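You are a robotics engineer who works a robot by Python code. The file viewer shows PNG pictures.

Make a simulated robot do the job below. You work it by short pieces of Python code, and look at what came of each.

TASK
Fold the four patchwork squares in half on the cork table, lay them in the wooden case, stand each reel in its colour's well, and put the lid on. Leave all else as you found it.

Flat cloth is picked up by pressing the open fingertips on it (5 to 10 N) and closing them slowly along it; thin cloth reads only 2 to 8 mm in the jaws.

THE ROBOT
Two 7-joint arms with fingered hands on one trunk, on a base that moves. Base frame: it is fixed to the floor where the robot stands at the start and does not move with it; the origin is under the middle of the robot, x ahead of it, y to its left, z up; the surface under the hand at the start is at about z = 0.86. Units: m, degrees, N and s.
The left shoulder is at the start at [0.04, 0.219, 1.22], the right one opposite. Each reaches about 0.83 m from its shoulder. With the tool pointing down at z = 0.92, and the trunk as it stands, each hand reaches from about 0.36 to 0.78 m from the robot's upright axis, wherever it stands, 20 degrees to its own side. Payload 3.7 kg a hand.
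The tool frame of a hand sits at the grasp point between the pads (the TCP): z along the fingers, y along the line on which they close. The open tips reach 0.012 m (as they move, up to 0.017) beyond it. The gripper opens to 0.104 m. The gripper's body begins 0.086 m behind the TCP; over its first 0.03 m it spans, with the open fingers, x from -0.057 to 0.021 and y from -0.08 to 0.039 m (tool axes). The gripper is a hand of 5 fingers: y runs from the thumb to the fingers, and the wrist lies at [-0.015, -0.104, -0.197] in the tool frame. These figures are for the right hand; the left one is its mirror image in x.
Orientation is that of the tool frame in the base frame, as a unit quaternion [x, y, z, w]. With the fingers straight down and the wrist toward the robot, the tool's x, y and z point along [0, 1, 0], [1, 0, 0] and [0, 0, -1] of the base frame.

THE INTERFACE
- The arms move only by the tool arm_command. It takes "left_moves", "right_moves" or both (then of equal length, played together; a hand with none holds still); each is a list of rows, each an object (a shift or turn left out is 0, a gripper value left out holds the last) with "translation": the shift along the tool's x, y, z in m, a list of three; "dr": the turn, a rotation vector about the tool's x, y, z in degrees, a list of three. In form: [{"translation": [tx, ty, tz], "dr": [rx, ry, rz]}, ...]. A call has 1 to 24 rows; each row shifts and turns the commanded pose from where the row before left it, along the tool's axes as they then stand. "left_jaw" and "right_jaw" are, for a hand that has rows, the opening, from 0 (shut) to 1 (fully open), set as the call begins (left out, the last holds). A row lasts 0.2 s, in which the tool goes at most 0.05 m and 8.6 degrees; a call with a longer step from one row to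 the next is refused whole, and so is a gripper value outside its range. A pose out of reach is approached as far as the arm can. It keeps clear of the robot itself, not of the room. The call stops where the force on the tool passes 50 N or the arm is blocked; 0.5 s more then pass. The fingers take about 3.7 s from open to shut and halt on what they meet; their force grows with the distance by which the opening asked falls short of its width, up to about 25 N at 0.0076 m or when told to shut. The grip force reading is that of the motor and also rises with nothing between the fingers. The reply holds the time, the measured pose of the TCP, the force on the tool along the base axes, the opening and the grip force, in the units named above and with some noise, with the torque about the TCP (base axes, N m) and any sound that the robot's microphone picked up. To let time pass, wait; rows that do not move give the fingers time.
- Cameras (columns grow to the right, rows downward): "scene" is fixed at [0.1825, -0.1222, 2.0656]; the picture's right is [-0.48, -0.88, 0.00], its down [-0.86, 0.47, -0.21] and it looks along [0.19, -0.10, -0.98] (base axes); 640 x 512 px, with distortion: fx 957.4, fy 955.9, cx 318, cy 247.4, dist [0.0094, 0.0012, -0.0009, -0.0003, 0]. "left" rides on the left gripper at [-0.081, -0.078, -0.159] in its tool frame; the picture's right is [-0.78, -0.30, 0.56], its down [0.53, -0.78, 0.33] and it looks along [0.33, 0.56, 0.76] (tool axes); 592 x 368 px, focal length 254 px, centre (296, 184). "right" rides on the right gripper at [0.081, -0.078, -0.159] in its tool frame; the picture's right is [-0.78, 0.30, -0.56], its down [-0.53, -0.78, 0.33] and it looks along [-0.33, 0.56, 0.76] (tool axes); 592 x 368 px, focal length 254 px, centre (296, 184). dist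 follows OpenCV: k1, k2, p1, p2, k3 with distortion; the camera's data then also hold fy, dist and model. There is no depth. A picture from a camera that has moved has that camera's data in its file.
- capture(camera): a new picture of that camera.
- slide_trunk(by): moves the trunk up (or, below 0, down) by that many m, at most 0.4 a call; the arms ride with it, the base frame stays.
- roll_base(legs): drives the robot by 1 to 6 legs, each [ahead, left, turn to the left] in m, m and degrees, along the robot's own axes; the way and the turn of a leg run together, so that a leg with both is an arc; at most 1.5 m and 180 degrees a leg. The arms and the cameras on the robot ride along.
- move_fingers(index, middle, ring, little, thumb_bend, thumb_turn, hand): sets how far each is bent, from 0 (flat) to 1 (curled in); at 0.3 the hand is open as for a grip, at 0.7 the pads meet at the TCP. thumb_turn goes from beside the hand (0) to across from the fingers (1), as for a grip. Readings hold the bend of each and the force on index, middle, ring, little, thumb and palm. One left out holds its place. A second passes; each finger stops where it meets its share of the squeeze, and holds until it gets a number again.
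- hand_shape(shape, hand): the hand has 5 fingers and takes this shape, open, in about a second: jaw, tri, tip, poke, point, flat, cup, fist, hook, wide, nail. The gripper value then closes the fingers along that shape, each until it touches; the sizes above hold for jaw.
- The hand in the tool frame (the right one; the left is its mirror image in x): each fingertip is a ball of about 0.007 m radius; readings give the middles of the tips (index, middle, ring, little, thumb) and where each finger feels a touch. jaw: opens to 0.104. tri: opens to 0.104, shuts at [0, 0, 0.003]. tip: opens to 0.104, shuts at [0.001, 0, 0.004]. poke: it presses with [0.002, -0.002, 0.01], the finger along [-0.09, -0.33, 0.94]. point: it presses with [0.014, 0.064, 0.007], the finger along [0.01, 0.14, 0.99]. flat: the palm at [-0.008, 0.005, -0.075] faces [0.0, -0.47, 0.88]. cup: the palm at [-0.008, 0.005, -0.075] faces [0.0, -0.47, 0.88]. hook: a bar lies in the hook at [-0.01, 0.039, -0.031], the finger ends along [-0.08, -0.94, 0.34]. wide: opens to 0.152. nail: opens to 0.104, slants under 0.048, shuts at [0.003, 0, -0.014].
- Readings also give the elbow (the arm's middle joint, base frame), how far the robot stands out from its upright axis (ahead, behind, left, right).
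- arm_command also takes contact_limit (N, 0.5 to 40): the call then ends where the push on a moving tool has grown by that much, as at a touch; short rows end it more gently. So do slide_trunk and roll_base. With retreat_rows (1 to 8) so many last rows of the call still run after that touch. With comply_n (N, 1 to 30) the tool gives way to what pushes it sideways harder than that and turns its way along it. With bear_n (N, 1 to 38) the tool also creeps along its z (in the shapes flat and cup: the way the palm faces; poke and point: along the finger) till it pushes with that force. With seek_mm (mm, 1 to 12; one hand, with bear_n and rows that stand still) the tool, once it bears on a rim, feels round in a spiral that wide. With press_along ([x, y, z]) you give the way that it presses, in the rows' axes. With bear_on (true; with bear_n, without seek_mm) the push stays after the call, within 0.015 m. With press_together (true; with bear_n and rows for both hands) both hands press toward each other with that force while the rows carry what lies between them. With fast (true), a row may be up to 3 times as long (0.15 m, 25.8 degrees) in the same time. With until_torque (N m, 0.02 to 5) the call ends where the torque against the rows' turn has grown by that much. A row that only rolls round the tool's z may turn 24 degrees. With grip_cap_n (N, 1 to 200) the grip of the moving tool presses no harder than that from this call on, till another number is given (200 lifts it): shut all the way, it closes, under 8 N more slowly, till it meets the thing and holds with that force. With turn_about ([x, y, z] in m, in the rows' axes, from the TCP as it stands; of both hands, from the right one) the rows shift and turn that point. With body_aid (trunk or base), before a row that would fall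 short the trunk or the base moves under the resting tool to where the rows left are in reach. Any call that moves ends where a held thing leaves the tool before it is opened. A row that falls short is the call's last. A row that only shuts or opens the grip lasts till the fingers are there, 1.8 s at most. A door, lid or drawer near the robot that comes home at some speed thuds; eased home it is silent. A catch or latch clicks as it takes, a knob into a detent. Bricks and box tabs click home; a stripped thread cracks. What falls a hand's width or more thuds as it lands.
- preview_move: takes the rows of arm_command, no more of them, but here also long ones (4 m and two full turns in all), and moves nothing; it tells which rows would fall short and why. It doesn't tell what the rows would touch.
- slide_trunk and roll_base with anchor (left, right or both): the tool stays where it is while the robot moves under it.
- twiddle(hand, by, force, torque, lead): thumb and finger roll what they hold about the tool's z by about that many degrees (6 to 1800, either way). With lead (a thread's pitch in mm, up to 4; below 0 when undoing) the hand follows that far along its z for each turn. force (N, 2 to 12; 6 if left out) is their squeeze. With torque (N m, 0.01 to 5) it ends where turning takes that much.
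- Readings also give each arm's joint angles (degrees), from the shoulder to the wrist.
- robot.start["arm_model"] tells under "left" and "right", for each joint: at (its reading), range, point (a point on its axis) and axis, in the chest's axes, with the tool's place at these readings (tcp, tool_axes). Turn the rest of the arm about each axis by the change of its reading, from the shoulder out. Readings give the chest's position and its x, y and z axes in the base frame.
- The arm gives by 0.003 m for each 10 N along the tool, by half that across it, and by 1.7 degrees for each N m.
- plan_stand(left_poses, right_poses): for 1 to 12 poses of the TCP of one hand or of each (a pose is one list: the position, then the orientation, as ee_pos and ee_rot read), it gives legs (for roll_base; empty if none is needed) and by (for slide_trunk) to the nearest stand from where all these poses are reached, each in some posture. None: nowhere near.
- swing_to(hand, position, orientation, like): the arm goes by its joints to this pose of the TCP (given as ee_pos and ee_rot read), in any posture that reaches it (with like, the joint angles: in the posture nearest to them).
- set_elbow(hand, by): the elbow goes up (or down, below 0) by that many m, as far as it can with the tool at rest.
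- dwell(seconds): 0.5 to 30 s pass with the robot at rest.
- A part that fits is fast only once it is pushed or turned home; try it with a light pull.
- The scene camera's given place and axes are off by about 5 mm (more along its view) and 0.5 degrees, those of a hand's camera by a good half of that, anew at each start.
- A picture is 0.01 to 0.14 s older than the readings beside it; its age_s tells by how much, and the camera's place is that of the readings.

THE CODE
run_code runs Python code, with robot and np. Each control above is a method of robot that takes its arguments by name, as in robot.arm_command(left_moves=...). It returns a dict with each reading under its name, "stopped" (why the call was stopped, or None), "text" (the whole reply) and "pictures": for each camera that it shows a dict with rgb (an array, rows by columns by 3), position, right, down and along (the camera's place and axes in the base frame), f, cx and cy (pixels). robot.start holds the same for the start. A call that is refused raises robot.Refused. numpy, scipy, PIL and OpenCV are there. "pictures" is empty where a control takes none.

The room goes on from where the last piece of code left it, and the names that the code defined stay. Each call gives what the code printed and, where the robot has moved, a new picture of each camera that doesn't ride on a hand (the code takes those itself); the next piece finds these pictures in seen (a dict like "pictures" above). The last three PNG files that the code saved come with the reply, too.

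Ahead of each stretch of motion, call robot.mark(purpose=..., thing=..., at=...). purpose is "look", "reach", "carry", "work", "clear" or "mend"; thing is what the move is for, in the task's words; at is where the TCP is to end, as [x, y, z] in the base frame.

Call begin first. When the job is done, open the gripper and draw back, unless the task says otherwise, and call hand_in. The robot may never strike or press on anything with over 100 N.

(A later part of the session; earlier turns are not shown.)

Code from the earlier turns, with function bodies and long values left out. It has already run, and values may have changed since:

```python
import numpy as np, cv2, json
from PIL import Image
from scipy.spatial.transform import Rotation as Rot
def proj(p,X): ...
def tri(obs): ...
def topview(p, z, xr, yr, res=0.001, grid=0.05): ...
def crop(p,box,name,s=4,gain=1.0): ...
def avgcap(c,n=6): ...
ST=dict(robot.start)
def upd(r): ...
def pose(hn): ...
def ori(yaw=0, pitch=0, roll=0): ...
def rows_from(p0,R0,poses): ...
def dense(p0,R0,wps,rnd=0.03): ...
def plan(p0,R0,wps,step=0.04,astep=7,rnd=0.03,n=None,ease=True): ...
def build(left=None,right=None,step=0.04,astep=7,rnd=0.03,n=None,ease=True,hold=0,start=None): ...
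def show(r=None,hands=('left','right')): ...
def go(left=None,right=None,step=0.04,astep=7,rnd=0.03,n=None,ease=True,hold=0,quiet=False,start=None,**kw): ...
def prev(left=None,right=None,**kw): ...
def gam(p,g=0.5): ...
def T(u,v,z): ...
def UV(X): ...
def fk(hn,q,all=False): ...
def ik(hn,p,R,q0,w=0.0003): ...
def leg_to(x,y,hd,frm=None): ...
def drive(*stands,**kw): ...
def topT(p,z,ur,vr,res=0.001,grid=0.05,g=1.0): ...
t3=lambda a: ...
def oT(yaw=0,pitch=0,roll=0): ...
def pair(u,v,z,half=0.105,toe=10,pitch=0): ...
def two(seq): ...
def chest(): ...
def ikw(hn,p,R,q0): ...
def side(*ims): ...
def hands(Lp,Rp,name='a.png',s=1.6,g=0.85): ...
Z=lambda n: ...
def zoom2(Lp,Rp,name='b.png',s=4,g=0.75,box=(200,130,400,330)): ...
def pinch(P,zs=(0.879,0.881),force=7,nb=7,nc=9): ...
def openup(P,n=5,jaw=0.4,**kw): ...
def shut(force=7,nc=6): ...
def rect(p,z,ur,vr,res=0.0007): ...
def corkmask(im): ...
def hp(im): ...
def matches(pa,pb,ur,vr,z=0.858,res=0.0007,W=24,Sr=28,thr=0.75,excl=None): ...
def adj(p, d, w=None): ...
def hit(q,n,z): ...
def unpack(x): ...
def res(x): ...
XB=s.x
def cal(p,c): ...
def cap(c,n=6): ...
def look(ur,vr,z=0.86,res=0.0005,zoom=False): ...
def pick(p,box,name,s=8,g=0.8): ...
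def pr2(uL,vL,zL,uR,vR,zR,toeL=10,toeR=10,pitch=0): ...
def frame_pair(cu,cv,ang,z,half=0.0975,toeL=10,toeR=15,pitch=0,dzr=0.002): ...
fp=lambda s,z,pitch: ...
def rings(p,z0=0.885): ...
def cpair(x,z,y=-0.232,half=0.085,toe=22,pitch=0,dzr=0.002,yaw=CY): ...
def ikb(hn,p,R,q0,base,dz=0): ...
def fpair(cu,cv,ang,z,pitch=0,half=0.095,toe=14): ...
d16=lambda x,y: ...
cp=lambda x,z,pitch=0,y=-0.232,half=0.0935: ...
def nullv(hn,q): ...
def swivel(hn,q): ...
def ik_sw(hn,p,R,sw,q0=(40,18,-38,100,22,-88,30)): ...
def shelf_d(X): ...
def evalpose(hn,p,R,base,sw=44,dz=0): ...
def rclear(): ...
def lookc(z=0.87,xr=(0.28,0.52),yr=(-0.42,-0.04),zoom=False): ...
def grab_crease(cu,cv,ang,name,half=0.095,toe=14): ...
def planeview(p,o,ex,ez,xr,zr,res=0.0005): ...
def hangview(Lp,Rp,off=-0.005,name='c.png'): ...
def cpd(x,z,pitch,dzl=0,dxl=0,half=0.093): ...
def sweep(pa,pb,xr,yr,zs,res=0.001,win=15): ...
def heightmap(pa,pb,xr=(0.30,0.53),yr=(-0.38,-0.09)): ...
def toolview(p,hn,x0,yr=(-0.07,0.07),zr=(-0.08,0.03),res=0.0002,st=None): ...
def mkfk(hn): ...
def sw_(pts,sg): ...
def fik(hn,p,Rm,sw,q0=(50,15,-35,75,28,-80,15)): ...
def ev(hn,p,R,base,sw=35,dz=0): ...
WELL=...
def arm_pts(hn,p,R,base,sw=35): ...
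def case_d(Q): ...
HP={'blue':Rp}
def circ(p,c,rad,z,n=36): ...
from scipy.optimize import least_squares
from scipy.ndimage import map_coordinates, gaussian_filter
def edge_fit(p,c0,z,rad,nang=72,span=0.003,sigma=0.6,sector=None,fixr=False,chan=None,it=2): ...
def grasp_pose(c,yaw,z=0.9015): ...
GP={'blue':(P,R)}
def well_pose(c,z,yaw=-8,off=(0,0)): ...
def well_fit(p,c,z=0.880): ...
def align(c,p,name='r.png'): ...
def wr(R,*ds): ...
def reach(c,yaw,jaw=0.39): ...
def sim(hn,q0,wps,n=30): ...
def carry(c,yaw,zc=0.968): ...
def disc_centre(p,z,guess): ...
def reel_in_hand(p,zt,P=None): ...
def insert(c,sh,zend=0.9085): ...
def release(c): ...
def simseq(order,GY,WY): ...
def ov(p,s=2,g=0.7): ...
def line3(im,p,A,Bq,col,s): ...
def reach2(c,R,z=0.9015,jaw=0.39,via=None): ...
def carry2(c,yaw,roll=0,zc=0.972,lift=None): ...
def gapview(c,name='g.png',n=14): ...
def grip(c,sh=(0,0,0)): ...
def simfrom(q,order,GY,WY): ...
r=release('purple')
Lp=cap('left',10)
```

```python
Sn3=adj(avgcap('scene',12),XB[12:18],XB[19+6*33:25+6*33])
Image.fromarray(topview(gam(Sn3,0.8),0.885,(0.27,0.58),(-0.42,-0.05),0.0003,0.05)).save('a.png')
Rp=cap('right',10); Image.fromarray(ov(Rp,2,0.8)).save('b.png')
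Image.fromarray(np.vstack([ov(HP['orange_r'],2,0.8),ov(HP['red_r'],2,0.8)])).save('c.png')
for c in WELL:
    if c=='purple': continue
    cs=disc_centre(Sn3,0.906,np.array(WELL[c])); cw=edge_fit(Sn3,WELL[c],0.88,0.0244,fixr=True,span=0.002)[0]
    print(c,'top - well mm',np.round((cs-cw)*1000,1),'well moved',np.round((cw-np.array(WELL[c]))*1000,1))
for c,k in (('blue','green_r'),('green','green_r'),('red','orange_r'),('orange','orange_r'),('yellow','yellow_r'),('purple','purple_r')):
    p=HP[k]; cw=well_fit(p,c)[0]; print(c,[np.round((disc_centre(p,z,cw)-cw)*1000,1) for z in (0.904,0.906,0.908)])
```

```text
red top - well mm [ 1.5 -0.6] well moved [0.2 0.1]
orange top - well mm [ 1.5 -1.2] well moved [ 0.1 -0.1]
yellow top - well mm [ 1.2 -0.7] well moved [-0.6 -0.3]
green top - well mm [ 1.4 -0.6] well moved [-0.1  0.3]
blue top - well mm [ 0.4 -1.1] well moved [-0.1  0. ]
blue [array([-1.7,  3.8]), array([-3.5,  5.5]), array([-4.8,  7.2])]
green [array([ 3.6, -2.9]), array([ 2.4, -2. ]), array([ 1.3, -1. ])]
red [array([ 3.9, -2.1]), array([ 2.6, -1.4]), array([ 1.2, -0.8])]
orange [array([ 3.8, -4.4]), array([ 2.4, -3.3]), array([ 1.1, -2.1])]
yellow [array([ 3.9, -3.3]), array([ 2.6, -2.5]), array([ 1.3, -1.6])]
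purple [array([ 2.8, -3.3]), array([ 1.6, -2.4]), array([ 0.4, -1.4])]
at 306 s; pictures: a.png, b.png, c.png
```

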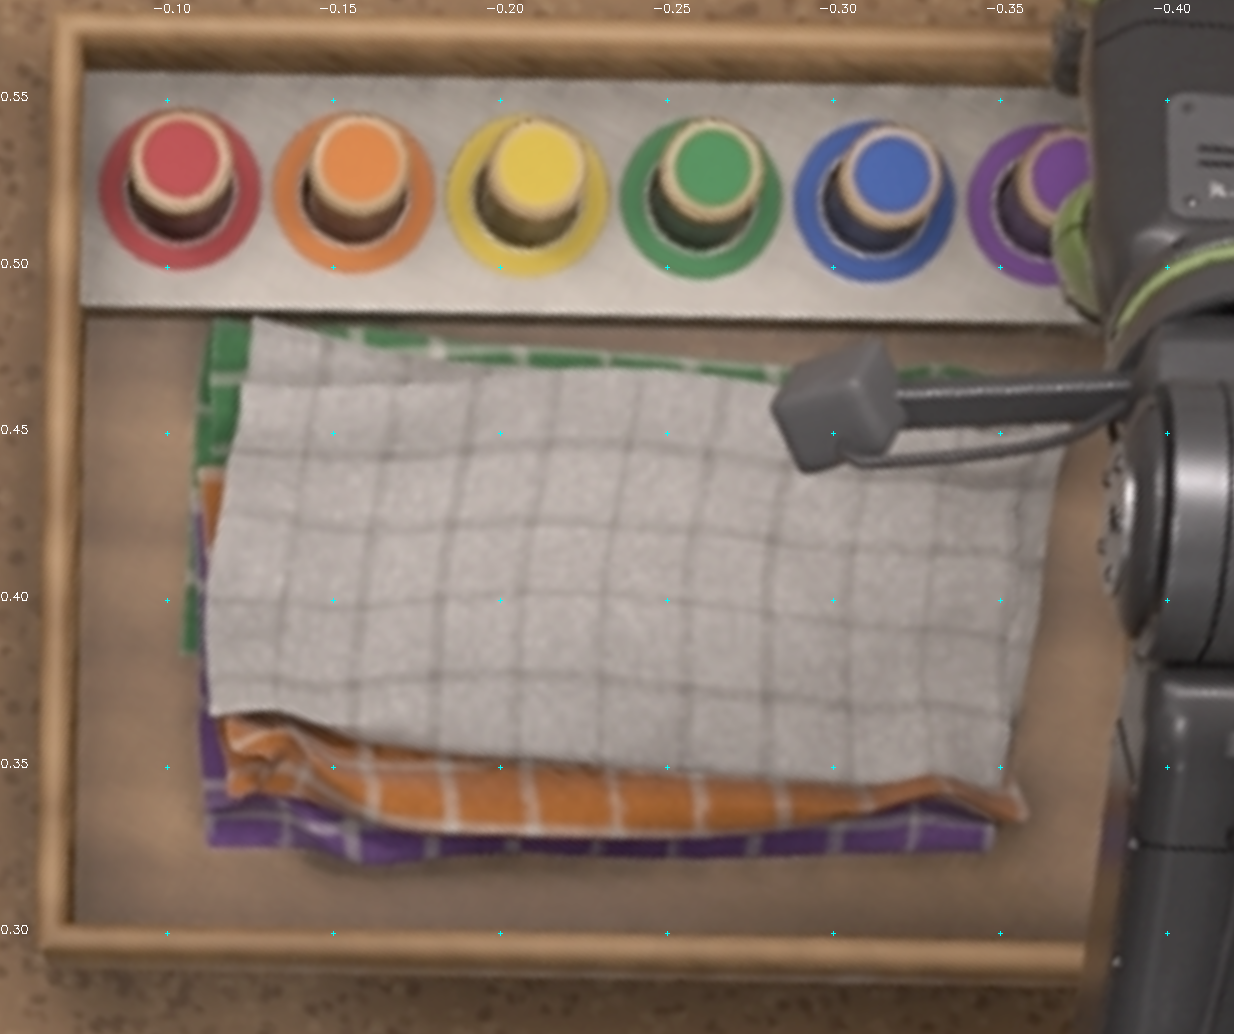

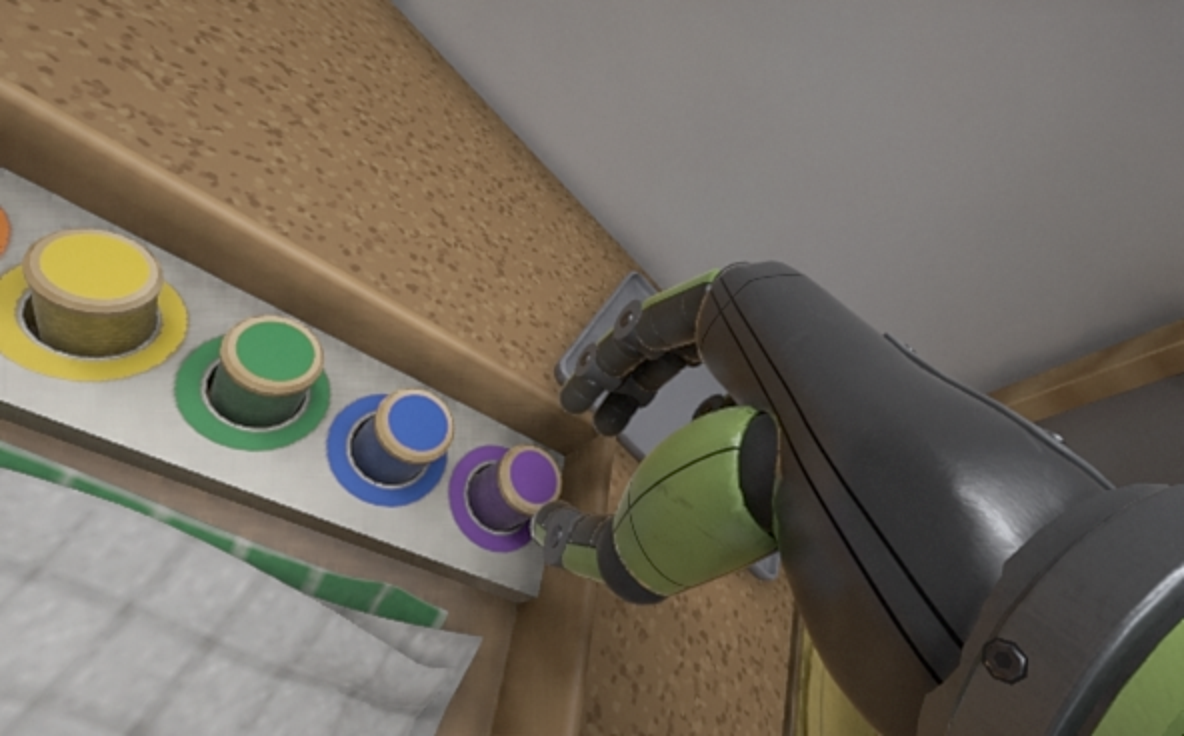

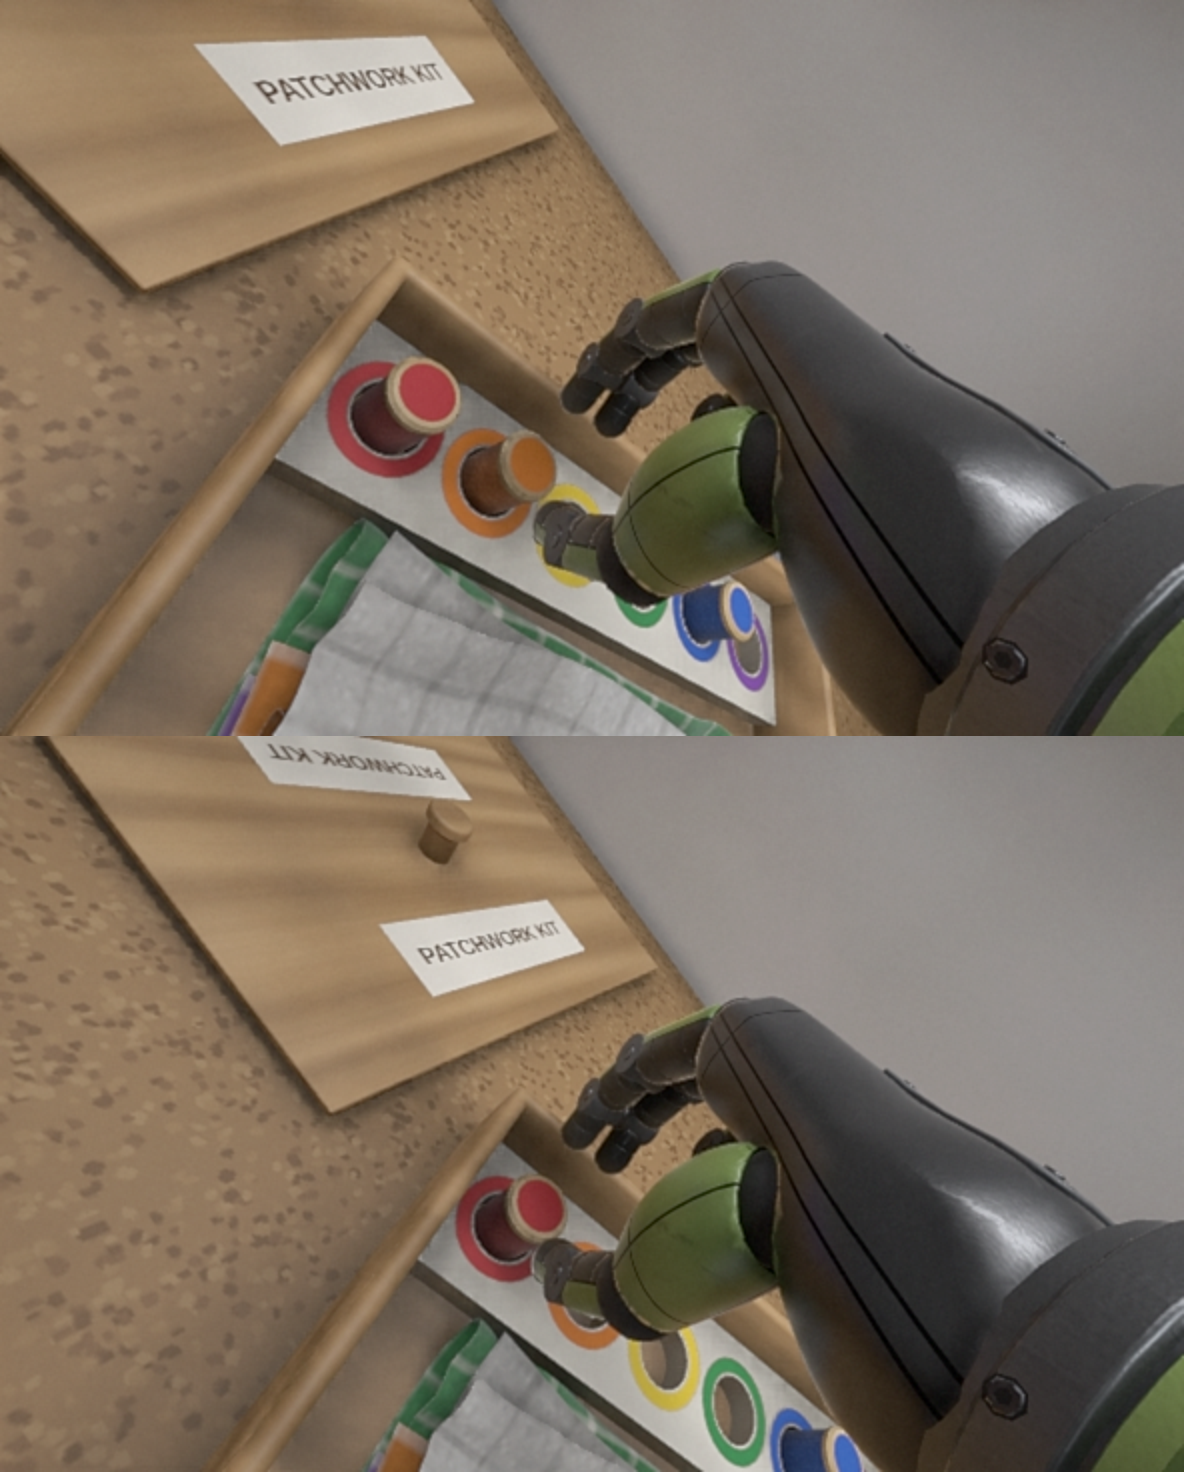

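```python
a=pick(HP['red_r'],(190,20,260,80),None,10); b=pick(HP['Lwait'],(352,180,422,240),None,10)
Image.fromarray(np.hstack([a,b])).save('a.png')
a=pick(HP['red_r'],(120,140,210,205),None,10,0.6); b=pick(HP['orange_r'],(20,100,110,165),None,10,0.6)
Image.fromarray(np.hstack([a,b])).save('b.png')
Image.fromarray(np.hstack([topT(HP['Lwait'],0.870,(0.46,0.87),(0.13,0.48),0.0005,0.05),topT(Sn3,0.870,(0.46,0.87),(0.13,0.48),0.0005,0.05)])).save('c.png')
```

```text
at 306 s; pictures: a.png, b.png, c.png
```

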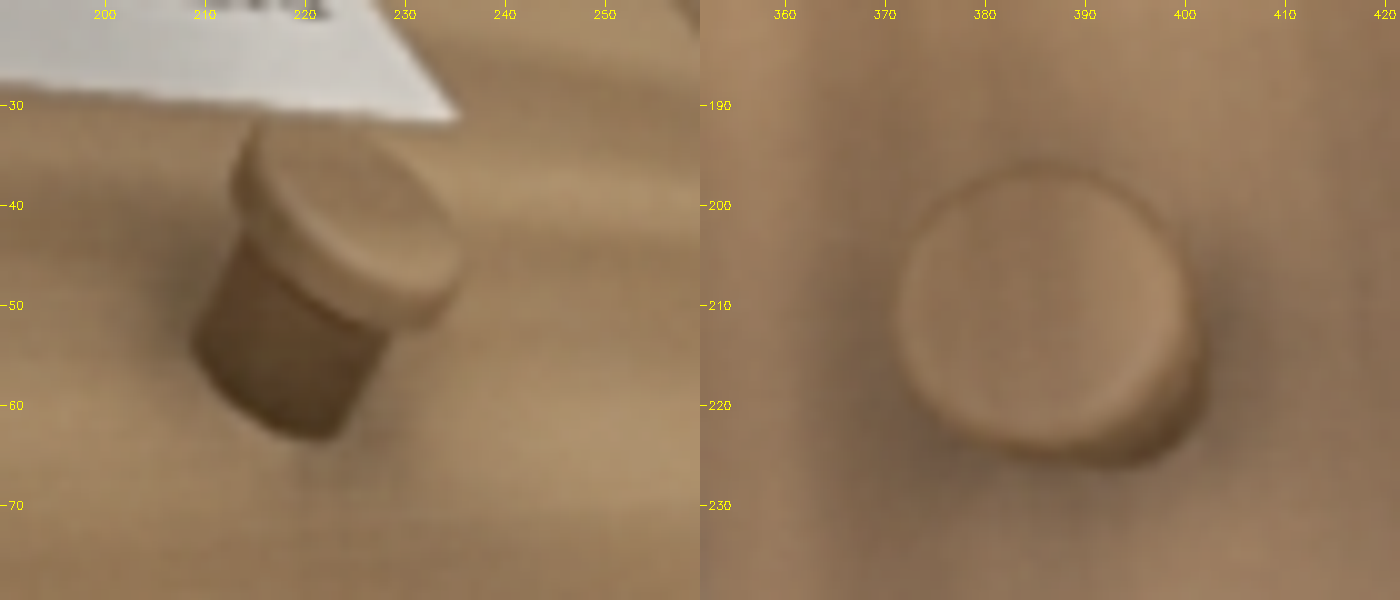

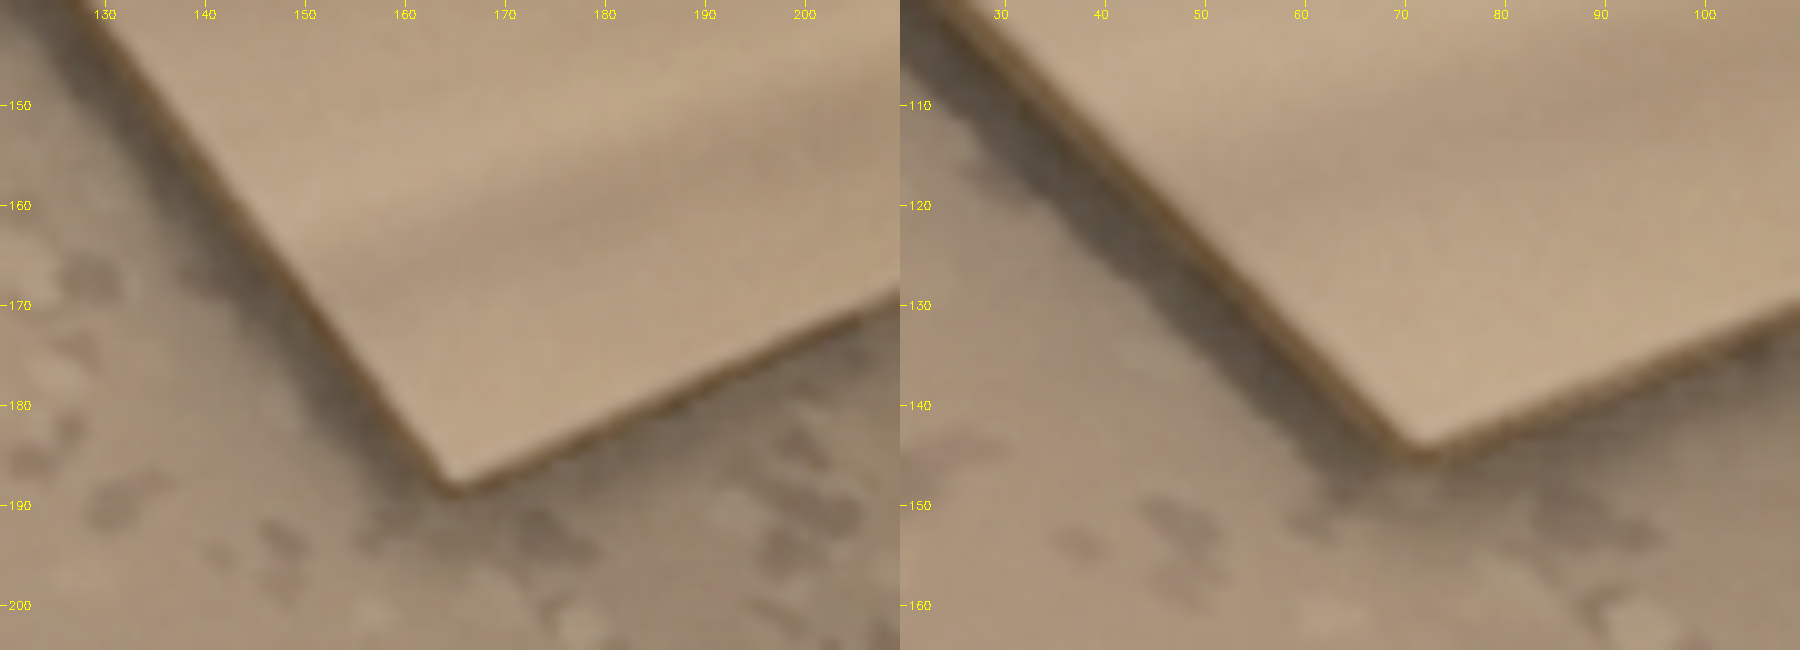

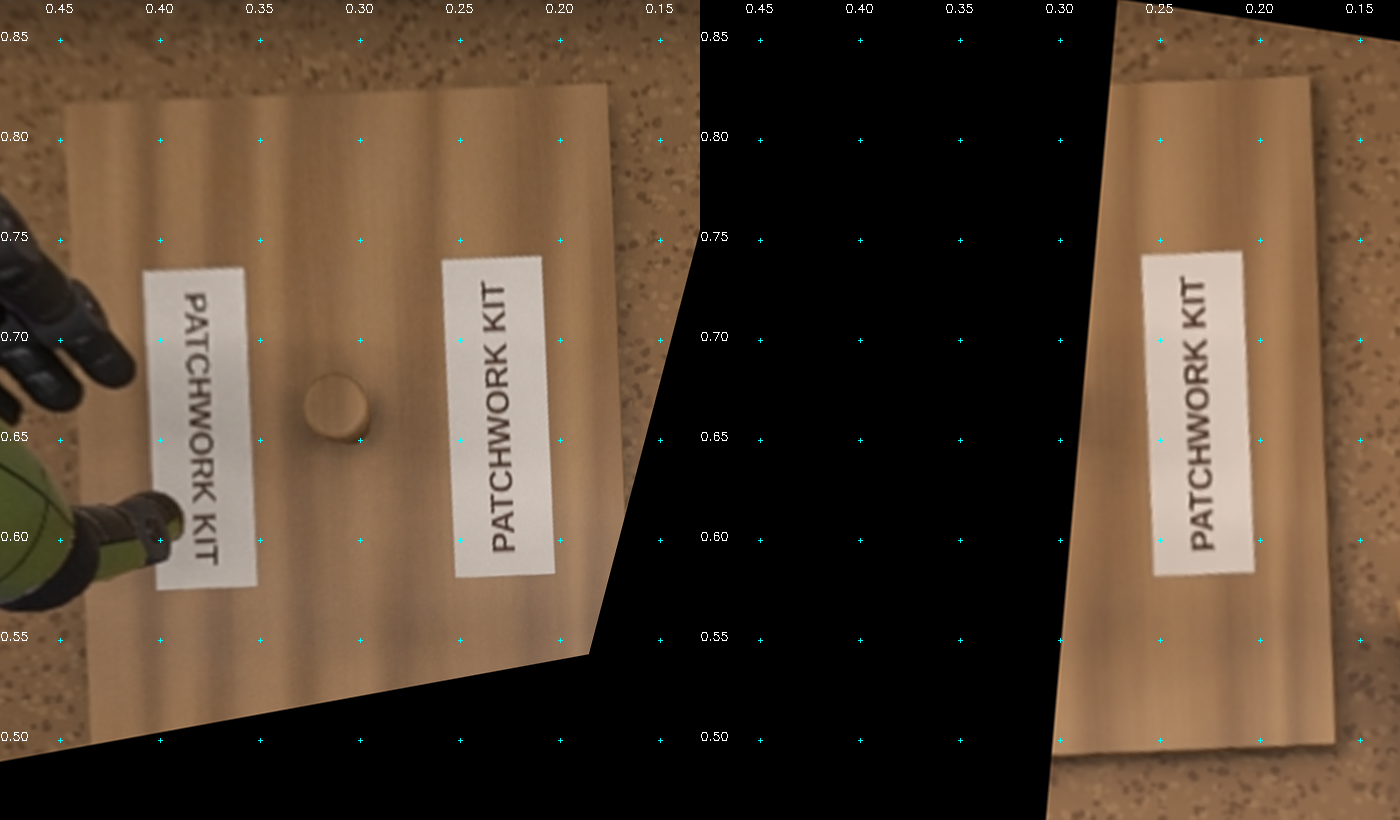

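```python
X,e=tri([(HP['red_r'],(224.8,40.3)),(HP['Lwait'],(385.6,210.0))]); print('head top',np.round(X,4),np.round(UV(X),4),np.round(e,4))
def rect_fit(p,c,yaw,z,hx,hy,span=0.004,skip=None,n=40,free=True,sign=-1):
    """fit a horizontal rectangle to luminance edges (sign -1: brighter inside)"""
    img=np.asarray(p['rgb']).astype(float); lum=img@[0.2,0.3,0.5]
    x=np.array([c[0],c[1],yaw,hx,hy])
    for it in range(3):
        Rz=Rot.from_euler('z',x[2],degrees=True).as_matrix()[:2,:2]; pts=[]
        s=np.linspace(-span,span,41)
        for ax,sg in((0,1),(0,-1),(1,1),(1,-1)):
            for t in np.linspace(-0.92,0.92,n):
                q=np.zeros(2); q[ax]=sg*x[3+ax]; q[1-ax]=t*x[4-ax]; nn=np.zeros(2); nn[ax]=sg
                Xs=x[:2]+(q+np.outer(s,nn))@Rz.T; uv=proj(p,np.c_[Xs,np.full(41,z)])
                if uv.min()<2 or uv[:,0].max()>img.shape[1]-3 or uv[:,1].max()>img.shape[0]-3: continue
                v=map_coordinates(lum,[uv[:,1],uv[:,0]],order=1); g=sign*np.gradient(gaussian_filter(v,2))
                k=int(np.argmax(g[2:-2]))+2
                if g[k]>0.5 and v.min()>25: pts.append((*Xs[k],ax,sg))
        pts=np.array(pts)
        def f(y):
            Rz=Rot.from_euler('z',y[2],degrees=True).as_matrix()[:2,:2]; q=(pts[:,:2]-y[:2])@Rz; ax=pts[:,2].astype(int)
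            h=y[3:] if free else np.array([hx,hy])
            return (q[np.arange(len(q)),ax]*pts[:,3]-h[ax])*1000
        o=least_squares(f,x,loss='cauchy',f_scale=0.3,x_scale=[1e-3,1e-3,0.3,1e-3,1e-3]); x=o.x
    return x,float(np.mean(np.abs(f(x))<0.5)),len(pts)
LY=-17.4; LC=T(0.6595,0.3055,0)
for nm,p in(('L',HP['Lwait']),('S',Sn3)):
    for sg in(-1,1):
        if nm=='S' and sg==1: continue
        c=LC+Rot.from_euler('z',LY,degrees=True).apply([0,sg*0.075,0]); x,i,n=rect_fit(p,c,LY,0.870,0.08,0.025); print(nm,sg,np.round(x,4),round(i,2),n)
    x,i,n=rect_fit(p,LC,LY,0.870,0.167,0.137,span=0.005); print(nm,'lid',np.round(x,4),round(i,2),n)
im=pick(HP['red_r'],(190,20,260,80),None,14)
for rad,z in((0.0145,X[2]-0.001),(0.0145,X[2]-0.007),(0.011,0.870)):
    uv=circ(HP['red_r'],X,rad,z); cv2.polylines(im,[np.round((uv-[190,20]+0.5)*14-0.5).astype(np.int32)],False,(0,255,255),1)
Image.fromarray(im).save('a.png')
```

```text
head top [0.7218 0.0679 0.8989] [0.6572 0.3061 0.8989] [0.0021 0.0021]
L -1 [  0.7009  -0.0044 -17.1418   0.0795   0.0249] 1.0 160
L 1 [  0.7453   0.1381 -17.1838   0.0797   0.0252] 0.85 157
L lid [  1.2421  -0.094  -17.4489  -0.3786   0.1333] 0.67 36
S -1 [  0.7025  -0.0047 -17.3429   0.0803   0.0252] 0.97 160
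S lid [  0.3913  -0.9956 -17.3983   0.167   -0.9764] 0.97 58
at 306 s; pictures: a.png
```

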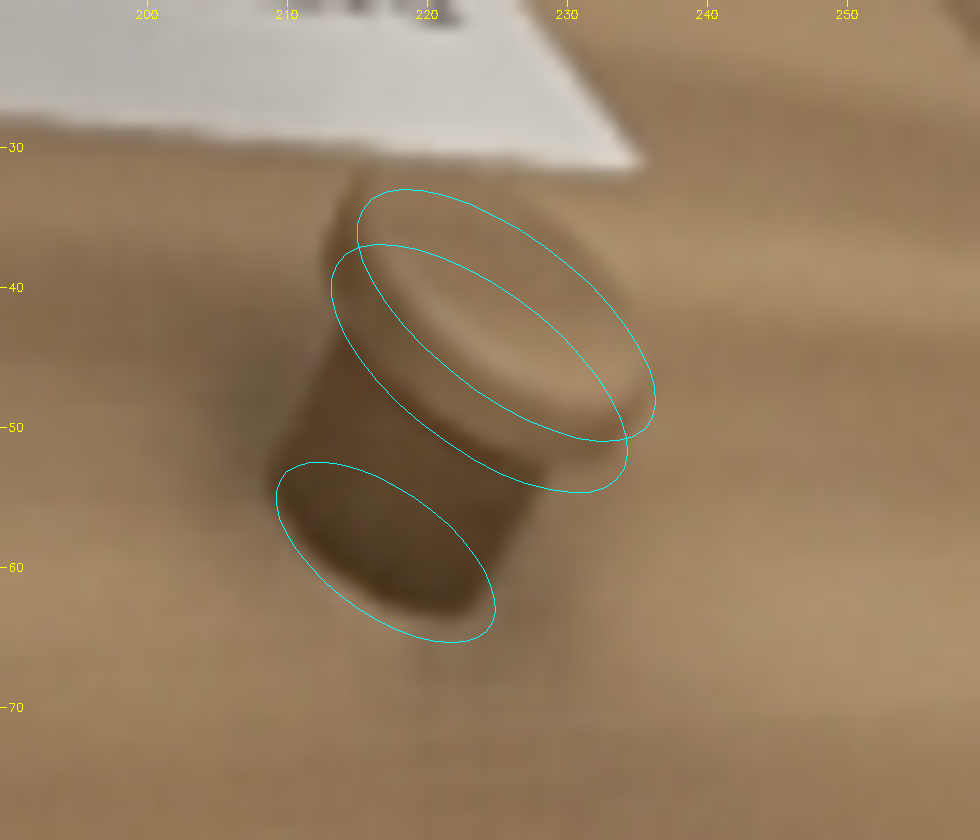

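```python
P,R=pose('right')
for tp,yw in (((0.37,-0.30,1.0),15),((0.38,-0.31,1.0),5),((0.40,-0.30,1.0),15),((0.38,-0.28,1.02),20)):
    o=sim('right',ST['right_joint angles'],[(P+[-0.02,0.01,0.04],R),(np.array(tp),ori(yw,10))],6)
    print(tp,yw,'shelf',o[:,1].min().round(3),'case',o[:,2].min().round(3),'ez',o[:,3].min().round(3),np.round(o[-1],2))
    q=o[-1,4:]; pts=fk('right',q,True)[2]; c,C=chest(); print('    elbow',np.round(C.apply(pts[3])+c,3),np.round(UV(C.apply(pts[3])+c),3))
S2=(-0.056,0.1405,-20)
for gy in (0,5,12):
    o=sim('left',ST['left_joint angles'],[(np.array([0.7231,0.0669,0.886]),ori(gy,0)),(np.array([0.7231,0.0669,0.966]),ori(gy,0))],6); print(gy,np.round(o[5,4:]),np.round(o[-1,4:]))
    for S in (S2,(-0.04,0.11,-20),(-0.03,0.10,-15)):
        a=arm_pts('left',np.array([0.425,-0.2325,0.935]),ori(gy-73.7,0),S,72); print('    ',S,np.round(a[0]),round(a[1],3),np.round(a[3][3],3),np.round(a[3][5],3))
```

```text
(0.37, -0.3, 1.0) 15 shelf 0.102 case 0.135 ez 0.971 [ 36.51   0.12   0.22   0.97 -19.39  32.26  48.01 142.    66.36 -89.81  -8.3 ]
    elbow [ 0.03  -0.344  0.972] [ 0.144 -0.314  0.972]
(0.38, -0.31, 1.0) 5 shelf 0.102 case 0.135 ez 0.968 [ 35.46   0.13   0.21   0.97 -17.67  31.69  45.2  143.68  56.68 -90.4    0.51]
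    elbow [ 0.038 -0.341  0.968] [ 0.15  -0.308  0.968]
(0.4, -0.3, 1.0) 15 shelf 0.101 case 0.135 ez 0.971 [ 36.42   0.11   0.2    0.98 -14.14  35.42  41.19 138.18  62.82 -88.77  -6.13]
    elbow [ 0.058 -0.357  0.975] [ 0.174 -0.317  0.975]
(0.38, -0.28, 1.02) 20 shelf 0.1 case 0.135 ez 0.971 [ 35.35   0.11   0.21   0.98 -13.49  36.33  44.43 142.19  69.52 -93.07  -5.74]
    elbow [ 0.06  -0.361  0.979] [ 0.178 -0.32   0.979]
0 [ 72.   4. -83.  51.  42. -59.  57.] [ 79.   6. -81.  57.  46. -68.  55.]
     (-0.056, 0.1405, -20) [ 76. -14. -79.  38.  72. -51.  -3.] 0.0 [0.299 0.143 1.15 ] [ 0.41  -0.128  1.132]
     (-0.04, 0.11, -20) [ 74.  -5. -80.  56.  65. -54.   8.] 0.0 [0.34  0.157 1.136] [ 0.41  -0.128  1.132]
     (-0.03, 0.1, -15) [ 74. -10. -81.  55.  66. -54.   6.] 0.0 [0.332 0.155 1.137] [ 0.41  -0.128  1.132]
5 [ 72.   3. -84.  49.  40. -62.  62.] [ 79.   5. -81.  56.  45. -71.  60.]
     (-0.056, 0.1405, -20) [ 75. -14. -80.  41.  67. -51.   6.] 0.0 [0.3   0.145 1.148] [ 0.401 -0.13   1.132]
     (-0.04, 0.11, -20) [ 73.  -5. -80.  58.  60. -55.  16.] 0.0 [0.34  0.157 1.134] [ 0.401 -0.13   1.132]
     (-0.03, 0.1, -15) [ 73. -10. -81.  57.  62. -55.  14.] 0.0 [0.332 0.155 1.135] [ 0.401 -0.13   1.132]
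12 [ 72.   0. -84.  47.  38. -66.  69.] [ 79.   3. -81.  54.  43. -74.  67.]
     (-0.056, 0.1405, -20) [ 75. -14. -80.  43.  59. -53.  18.] 0.0 [0.3   0.146 1.146] [ 0.389 -0.134  1.132]
     (-0.04, 0.11, -20) [ 73.  -5. -80.  60.  54. -57.  27.] 0.0 [0.338 0.156 1.133] [ 0.389 -0.134  1.132]
     (-0.03, 0.1, -15) [ 73. -10. -81.  59.  55. -57.  25.] 0.0 [0.331 0.154 1.134] [ 0.389 -0.134  1.132]
at 306 s; pictures: none, as the robot has not moved
```

```python
KP=np.array([0.7231,0.0669,0.886]); RK=ori(5,0)
robot.mark(purpose='reach',thing='lid',at=[float(x) for x in KP])
r=upd(robot.hand_shape(shape='tri',hand='left'))
P,R=pose('right')
r=go(left=[(KP+[0,0,0.055],RK),(KP+[0,0,0.034],RK)],right=[(P+[-0.02,0.01,0.04],R),(np.array([0.40,-0.30,1.0]),ori(15,10))],step=0.025,left_jaw=0.42,hold=1)
rclear(); print(ST['left_fingertips'])
Lp=cap('left',10); HP['Lhov']=Lp
for sg in(-1,1):
    c=KP+Rot.from_euler('z',LY,degrees=True).apply([0,sg*0.075,0]); x,i,n=rect_fit(Lp,c,LY,0.869,0.08,0.025); print(sg,np.round(x,4),round(i,2),n)
im=ov(Lp,3,0.8)
for rad,z in((0.0145,0.898),(0.011,0.869)):
    uv=circ(Lp,KP,rad,z); cv2.polylines(im,[np.round((uv+0.5)*3-0.5).astype(np.int32)],False,(0,255,255),1)
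Image.fromarray(im).save('l.png')
```

```text
t 309.2 stopped: None
left pos [0.724  0.0665 0.9194] ypr [4.9 0.2 0.2] F [-0.1, 0.1, -0.6] w 0.0438 gf 0.0 ff [0.0, 0.1, 0.0, 0.0, 0.0, 0.1] q [74.7, 4.4, -81.6, 54.0, 41.1, -66.2, 61.6] elb [0.4091, 0.2809, 1.1402]
right pos [ 0.3994 -0.2999  0.9998] ypr [15.1 10.  -0. ] F [0.1, -0.3, -0.2] w 0.0313 gf 0.0 ff [0.1, 0.1, 0.0, 0.0, 0.1, 0.0] q [-13.9, 35.2, 41.2, 138.9, 62.8, -89.4, -5.8] elb [0.0569, -0.3571, 0.9741]
  >> left joints allow a turn about the tool's z of: [70.0, -40.0] | right joints allow a turn about the tool's z of: [10.0, -210.0] | stops so far: 1
shelf clearance (axis) 0.112 swivel 36 elbow uv [ 0.1741 -0.3159  0.9738]
[[-0.0093, 0.0279, 0.0038], [0.0088, 0.03, 0.0043], [0.0245, -0.0068, -0.0548], [0.0365, -0.008, -0.0608], [-0.0001, -0.0293, 0.0034]]
-1 [  1.0254  -0.1056 -17.1652  -0.2604   0.025 ] 1.0 120
1 [  0.7351   0.1408 -17.1329   0.0697   0.0252] 0.89 89
at 309 s; pictures: scene, l.png
```

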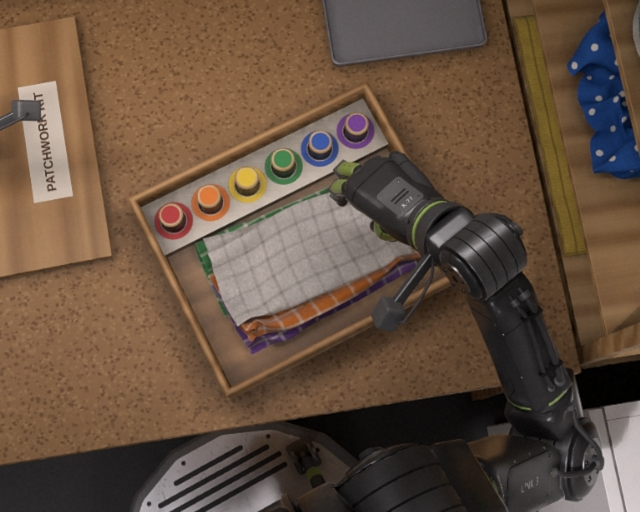

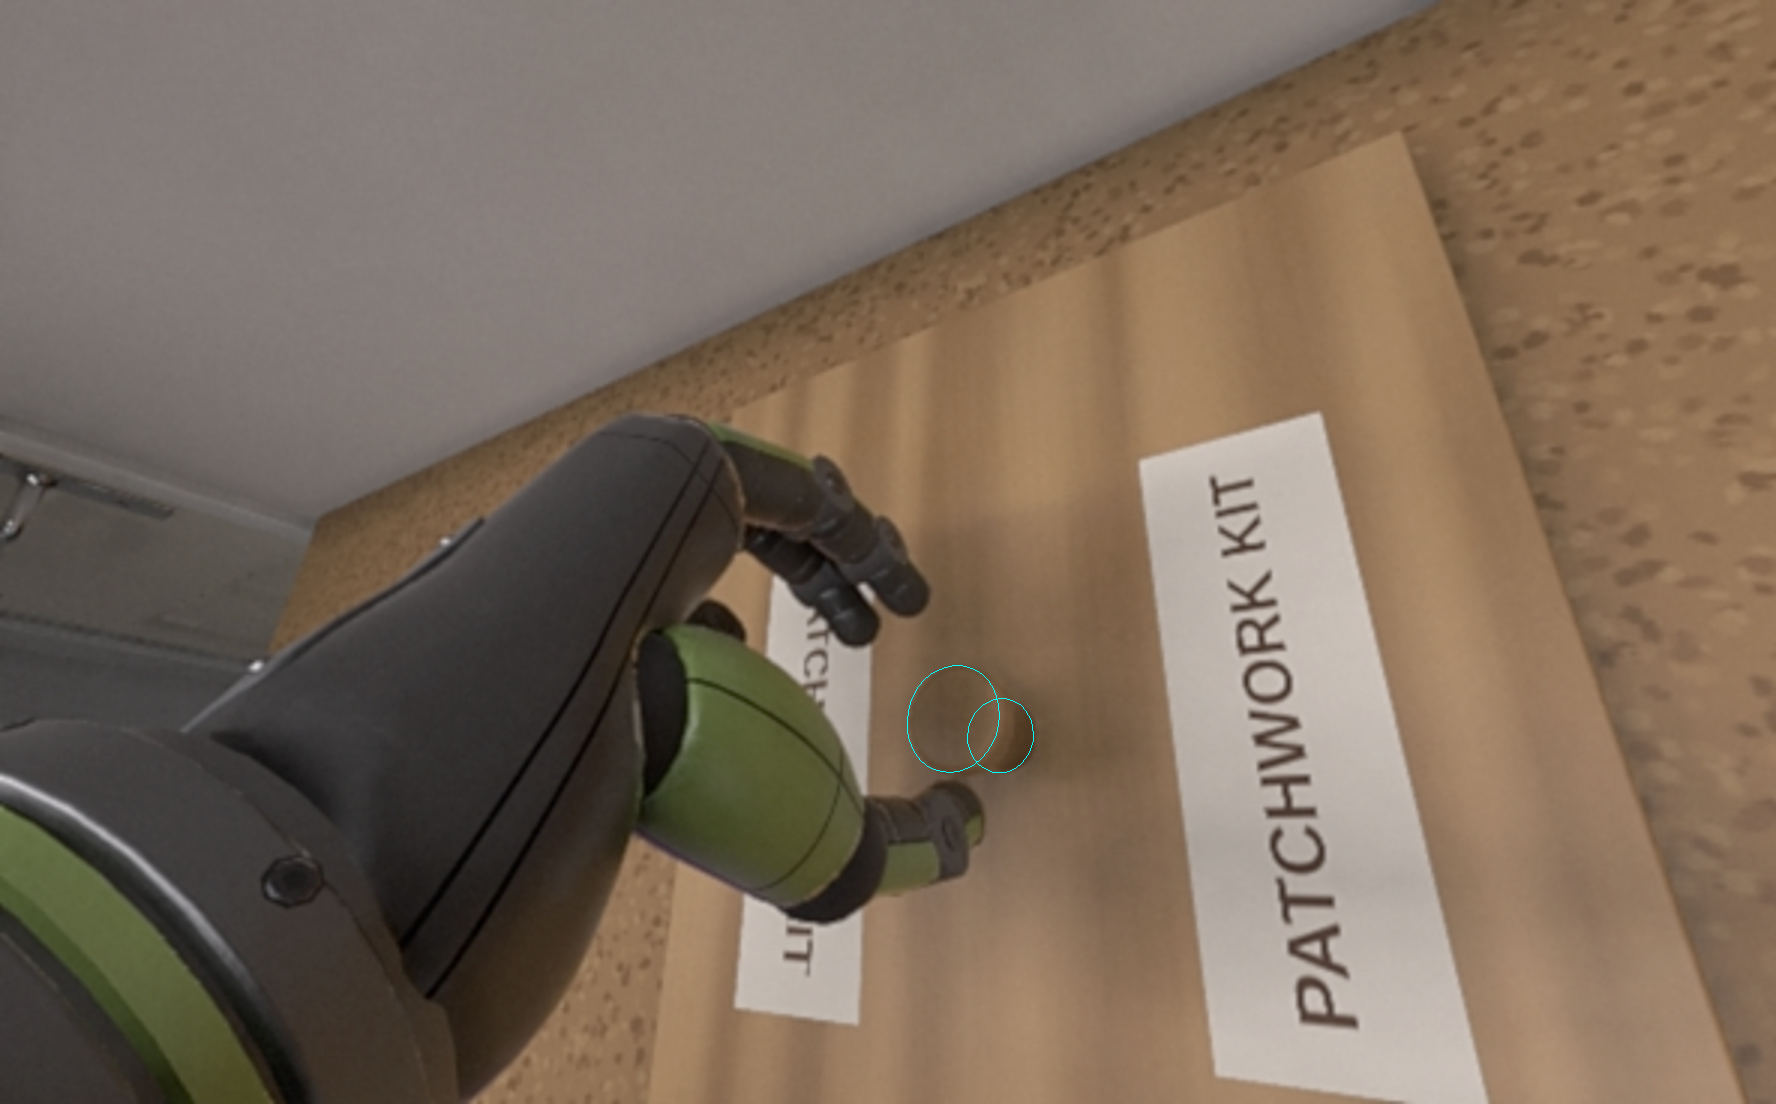

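```python
r=go(left=[(KP+[-0.0007,0,0],RK)],step=0.015)
if not r['stopped'] and np.linalg.norm(ST['left_contact_force'])<3:
    r=upd(robot.arm_command(left_moves=Z(9),left_jaw=0,grip_cap_n=200)); show(r,['left'])
print(ST['left_fingertips'],ST.get('left_touch'))
Lp=cap('left',10); HP['Lg']=Lp; GP['lid']=pose('left')
Image.fromarray(ov(Lp,3,0.8)).save('l.png')
```

```text
t 310.3 stopped: None
left pos [0.7213 0.0672 0.8862] ypr [ 4.9 -0.3 -0.2] F [-0.1, 0.4, -0.9] w 0.0438 gf 0.0 ff [0.1, 0.0, 0.1, 0.0, 0.0, 0.1] q [71.6, 3.6, -82.0, 51.4, 39.3, -62.9, 62.0] elb [0.4039, 0.276, 1.1239]
  >> left joints allow a turn about the tool's z of: [60.0, -30.0] | stops so far: 1
t 314.4 stopped: None
left pos [0.7213 0.0671 0.8857] ypr [ 4.9  0.1 -0.1] F [-0.1, 0.1, -0.8] w 0.0164 gf 17.5 ff [10.4, 8.6, 0.1, 0.0, 14.9, 0.1] q [71.5, 3.7, -82.2, 51.9, 38.8, -62.9, 62.5] elb [0.404, 0.2769, 1.1229]
  >> left joints allow a turn about the tool's z of: [60.0, -30.0] | stops so far: 1
[[-0.009, 0.0145, 0.0041], [0.0097, 0.0119, 0.0032], [0.0256, -0.0057, -0.0651], [0.0367, -0.0051, -0.0705], [0.0009, -0.0154, 0.0014]] [[-0.0062, 0.0116, 0.0019], [0.0063, 0.0086, 0.0054], None, None, [-0.0026, -0.0145, -0.0042]]
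at 314 s; pictures: scene, l.png
```

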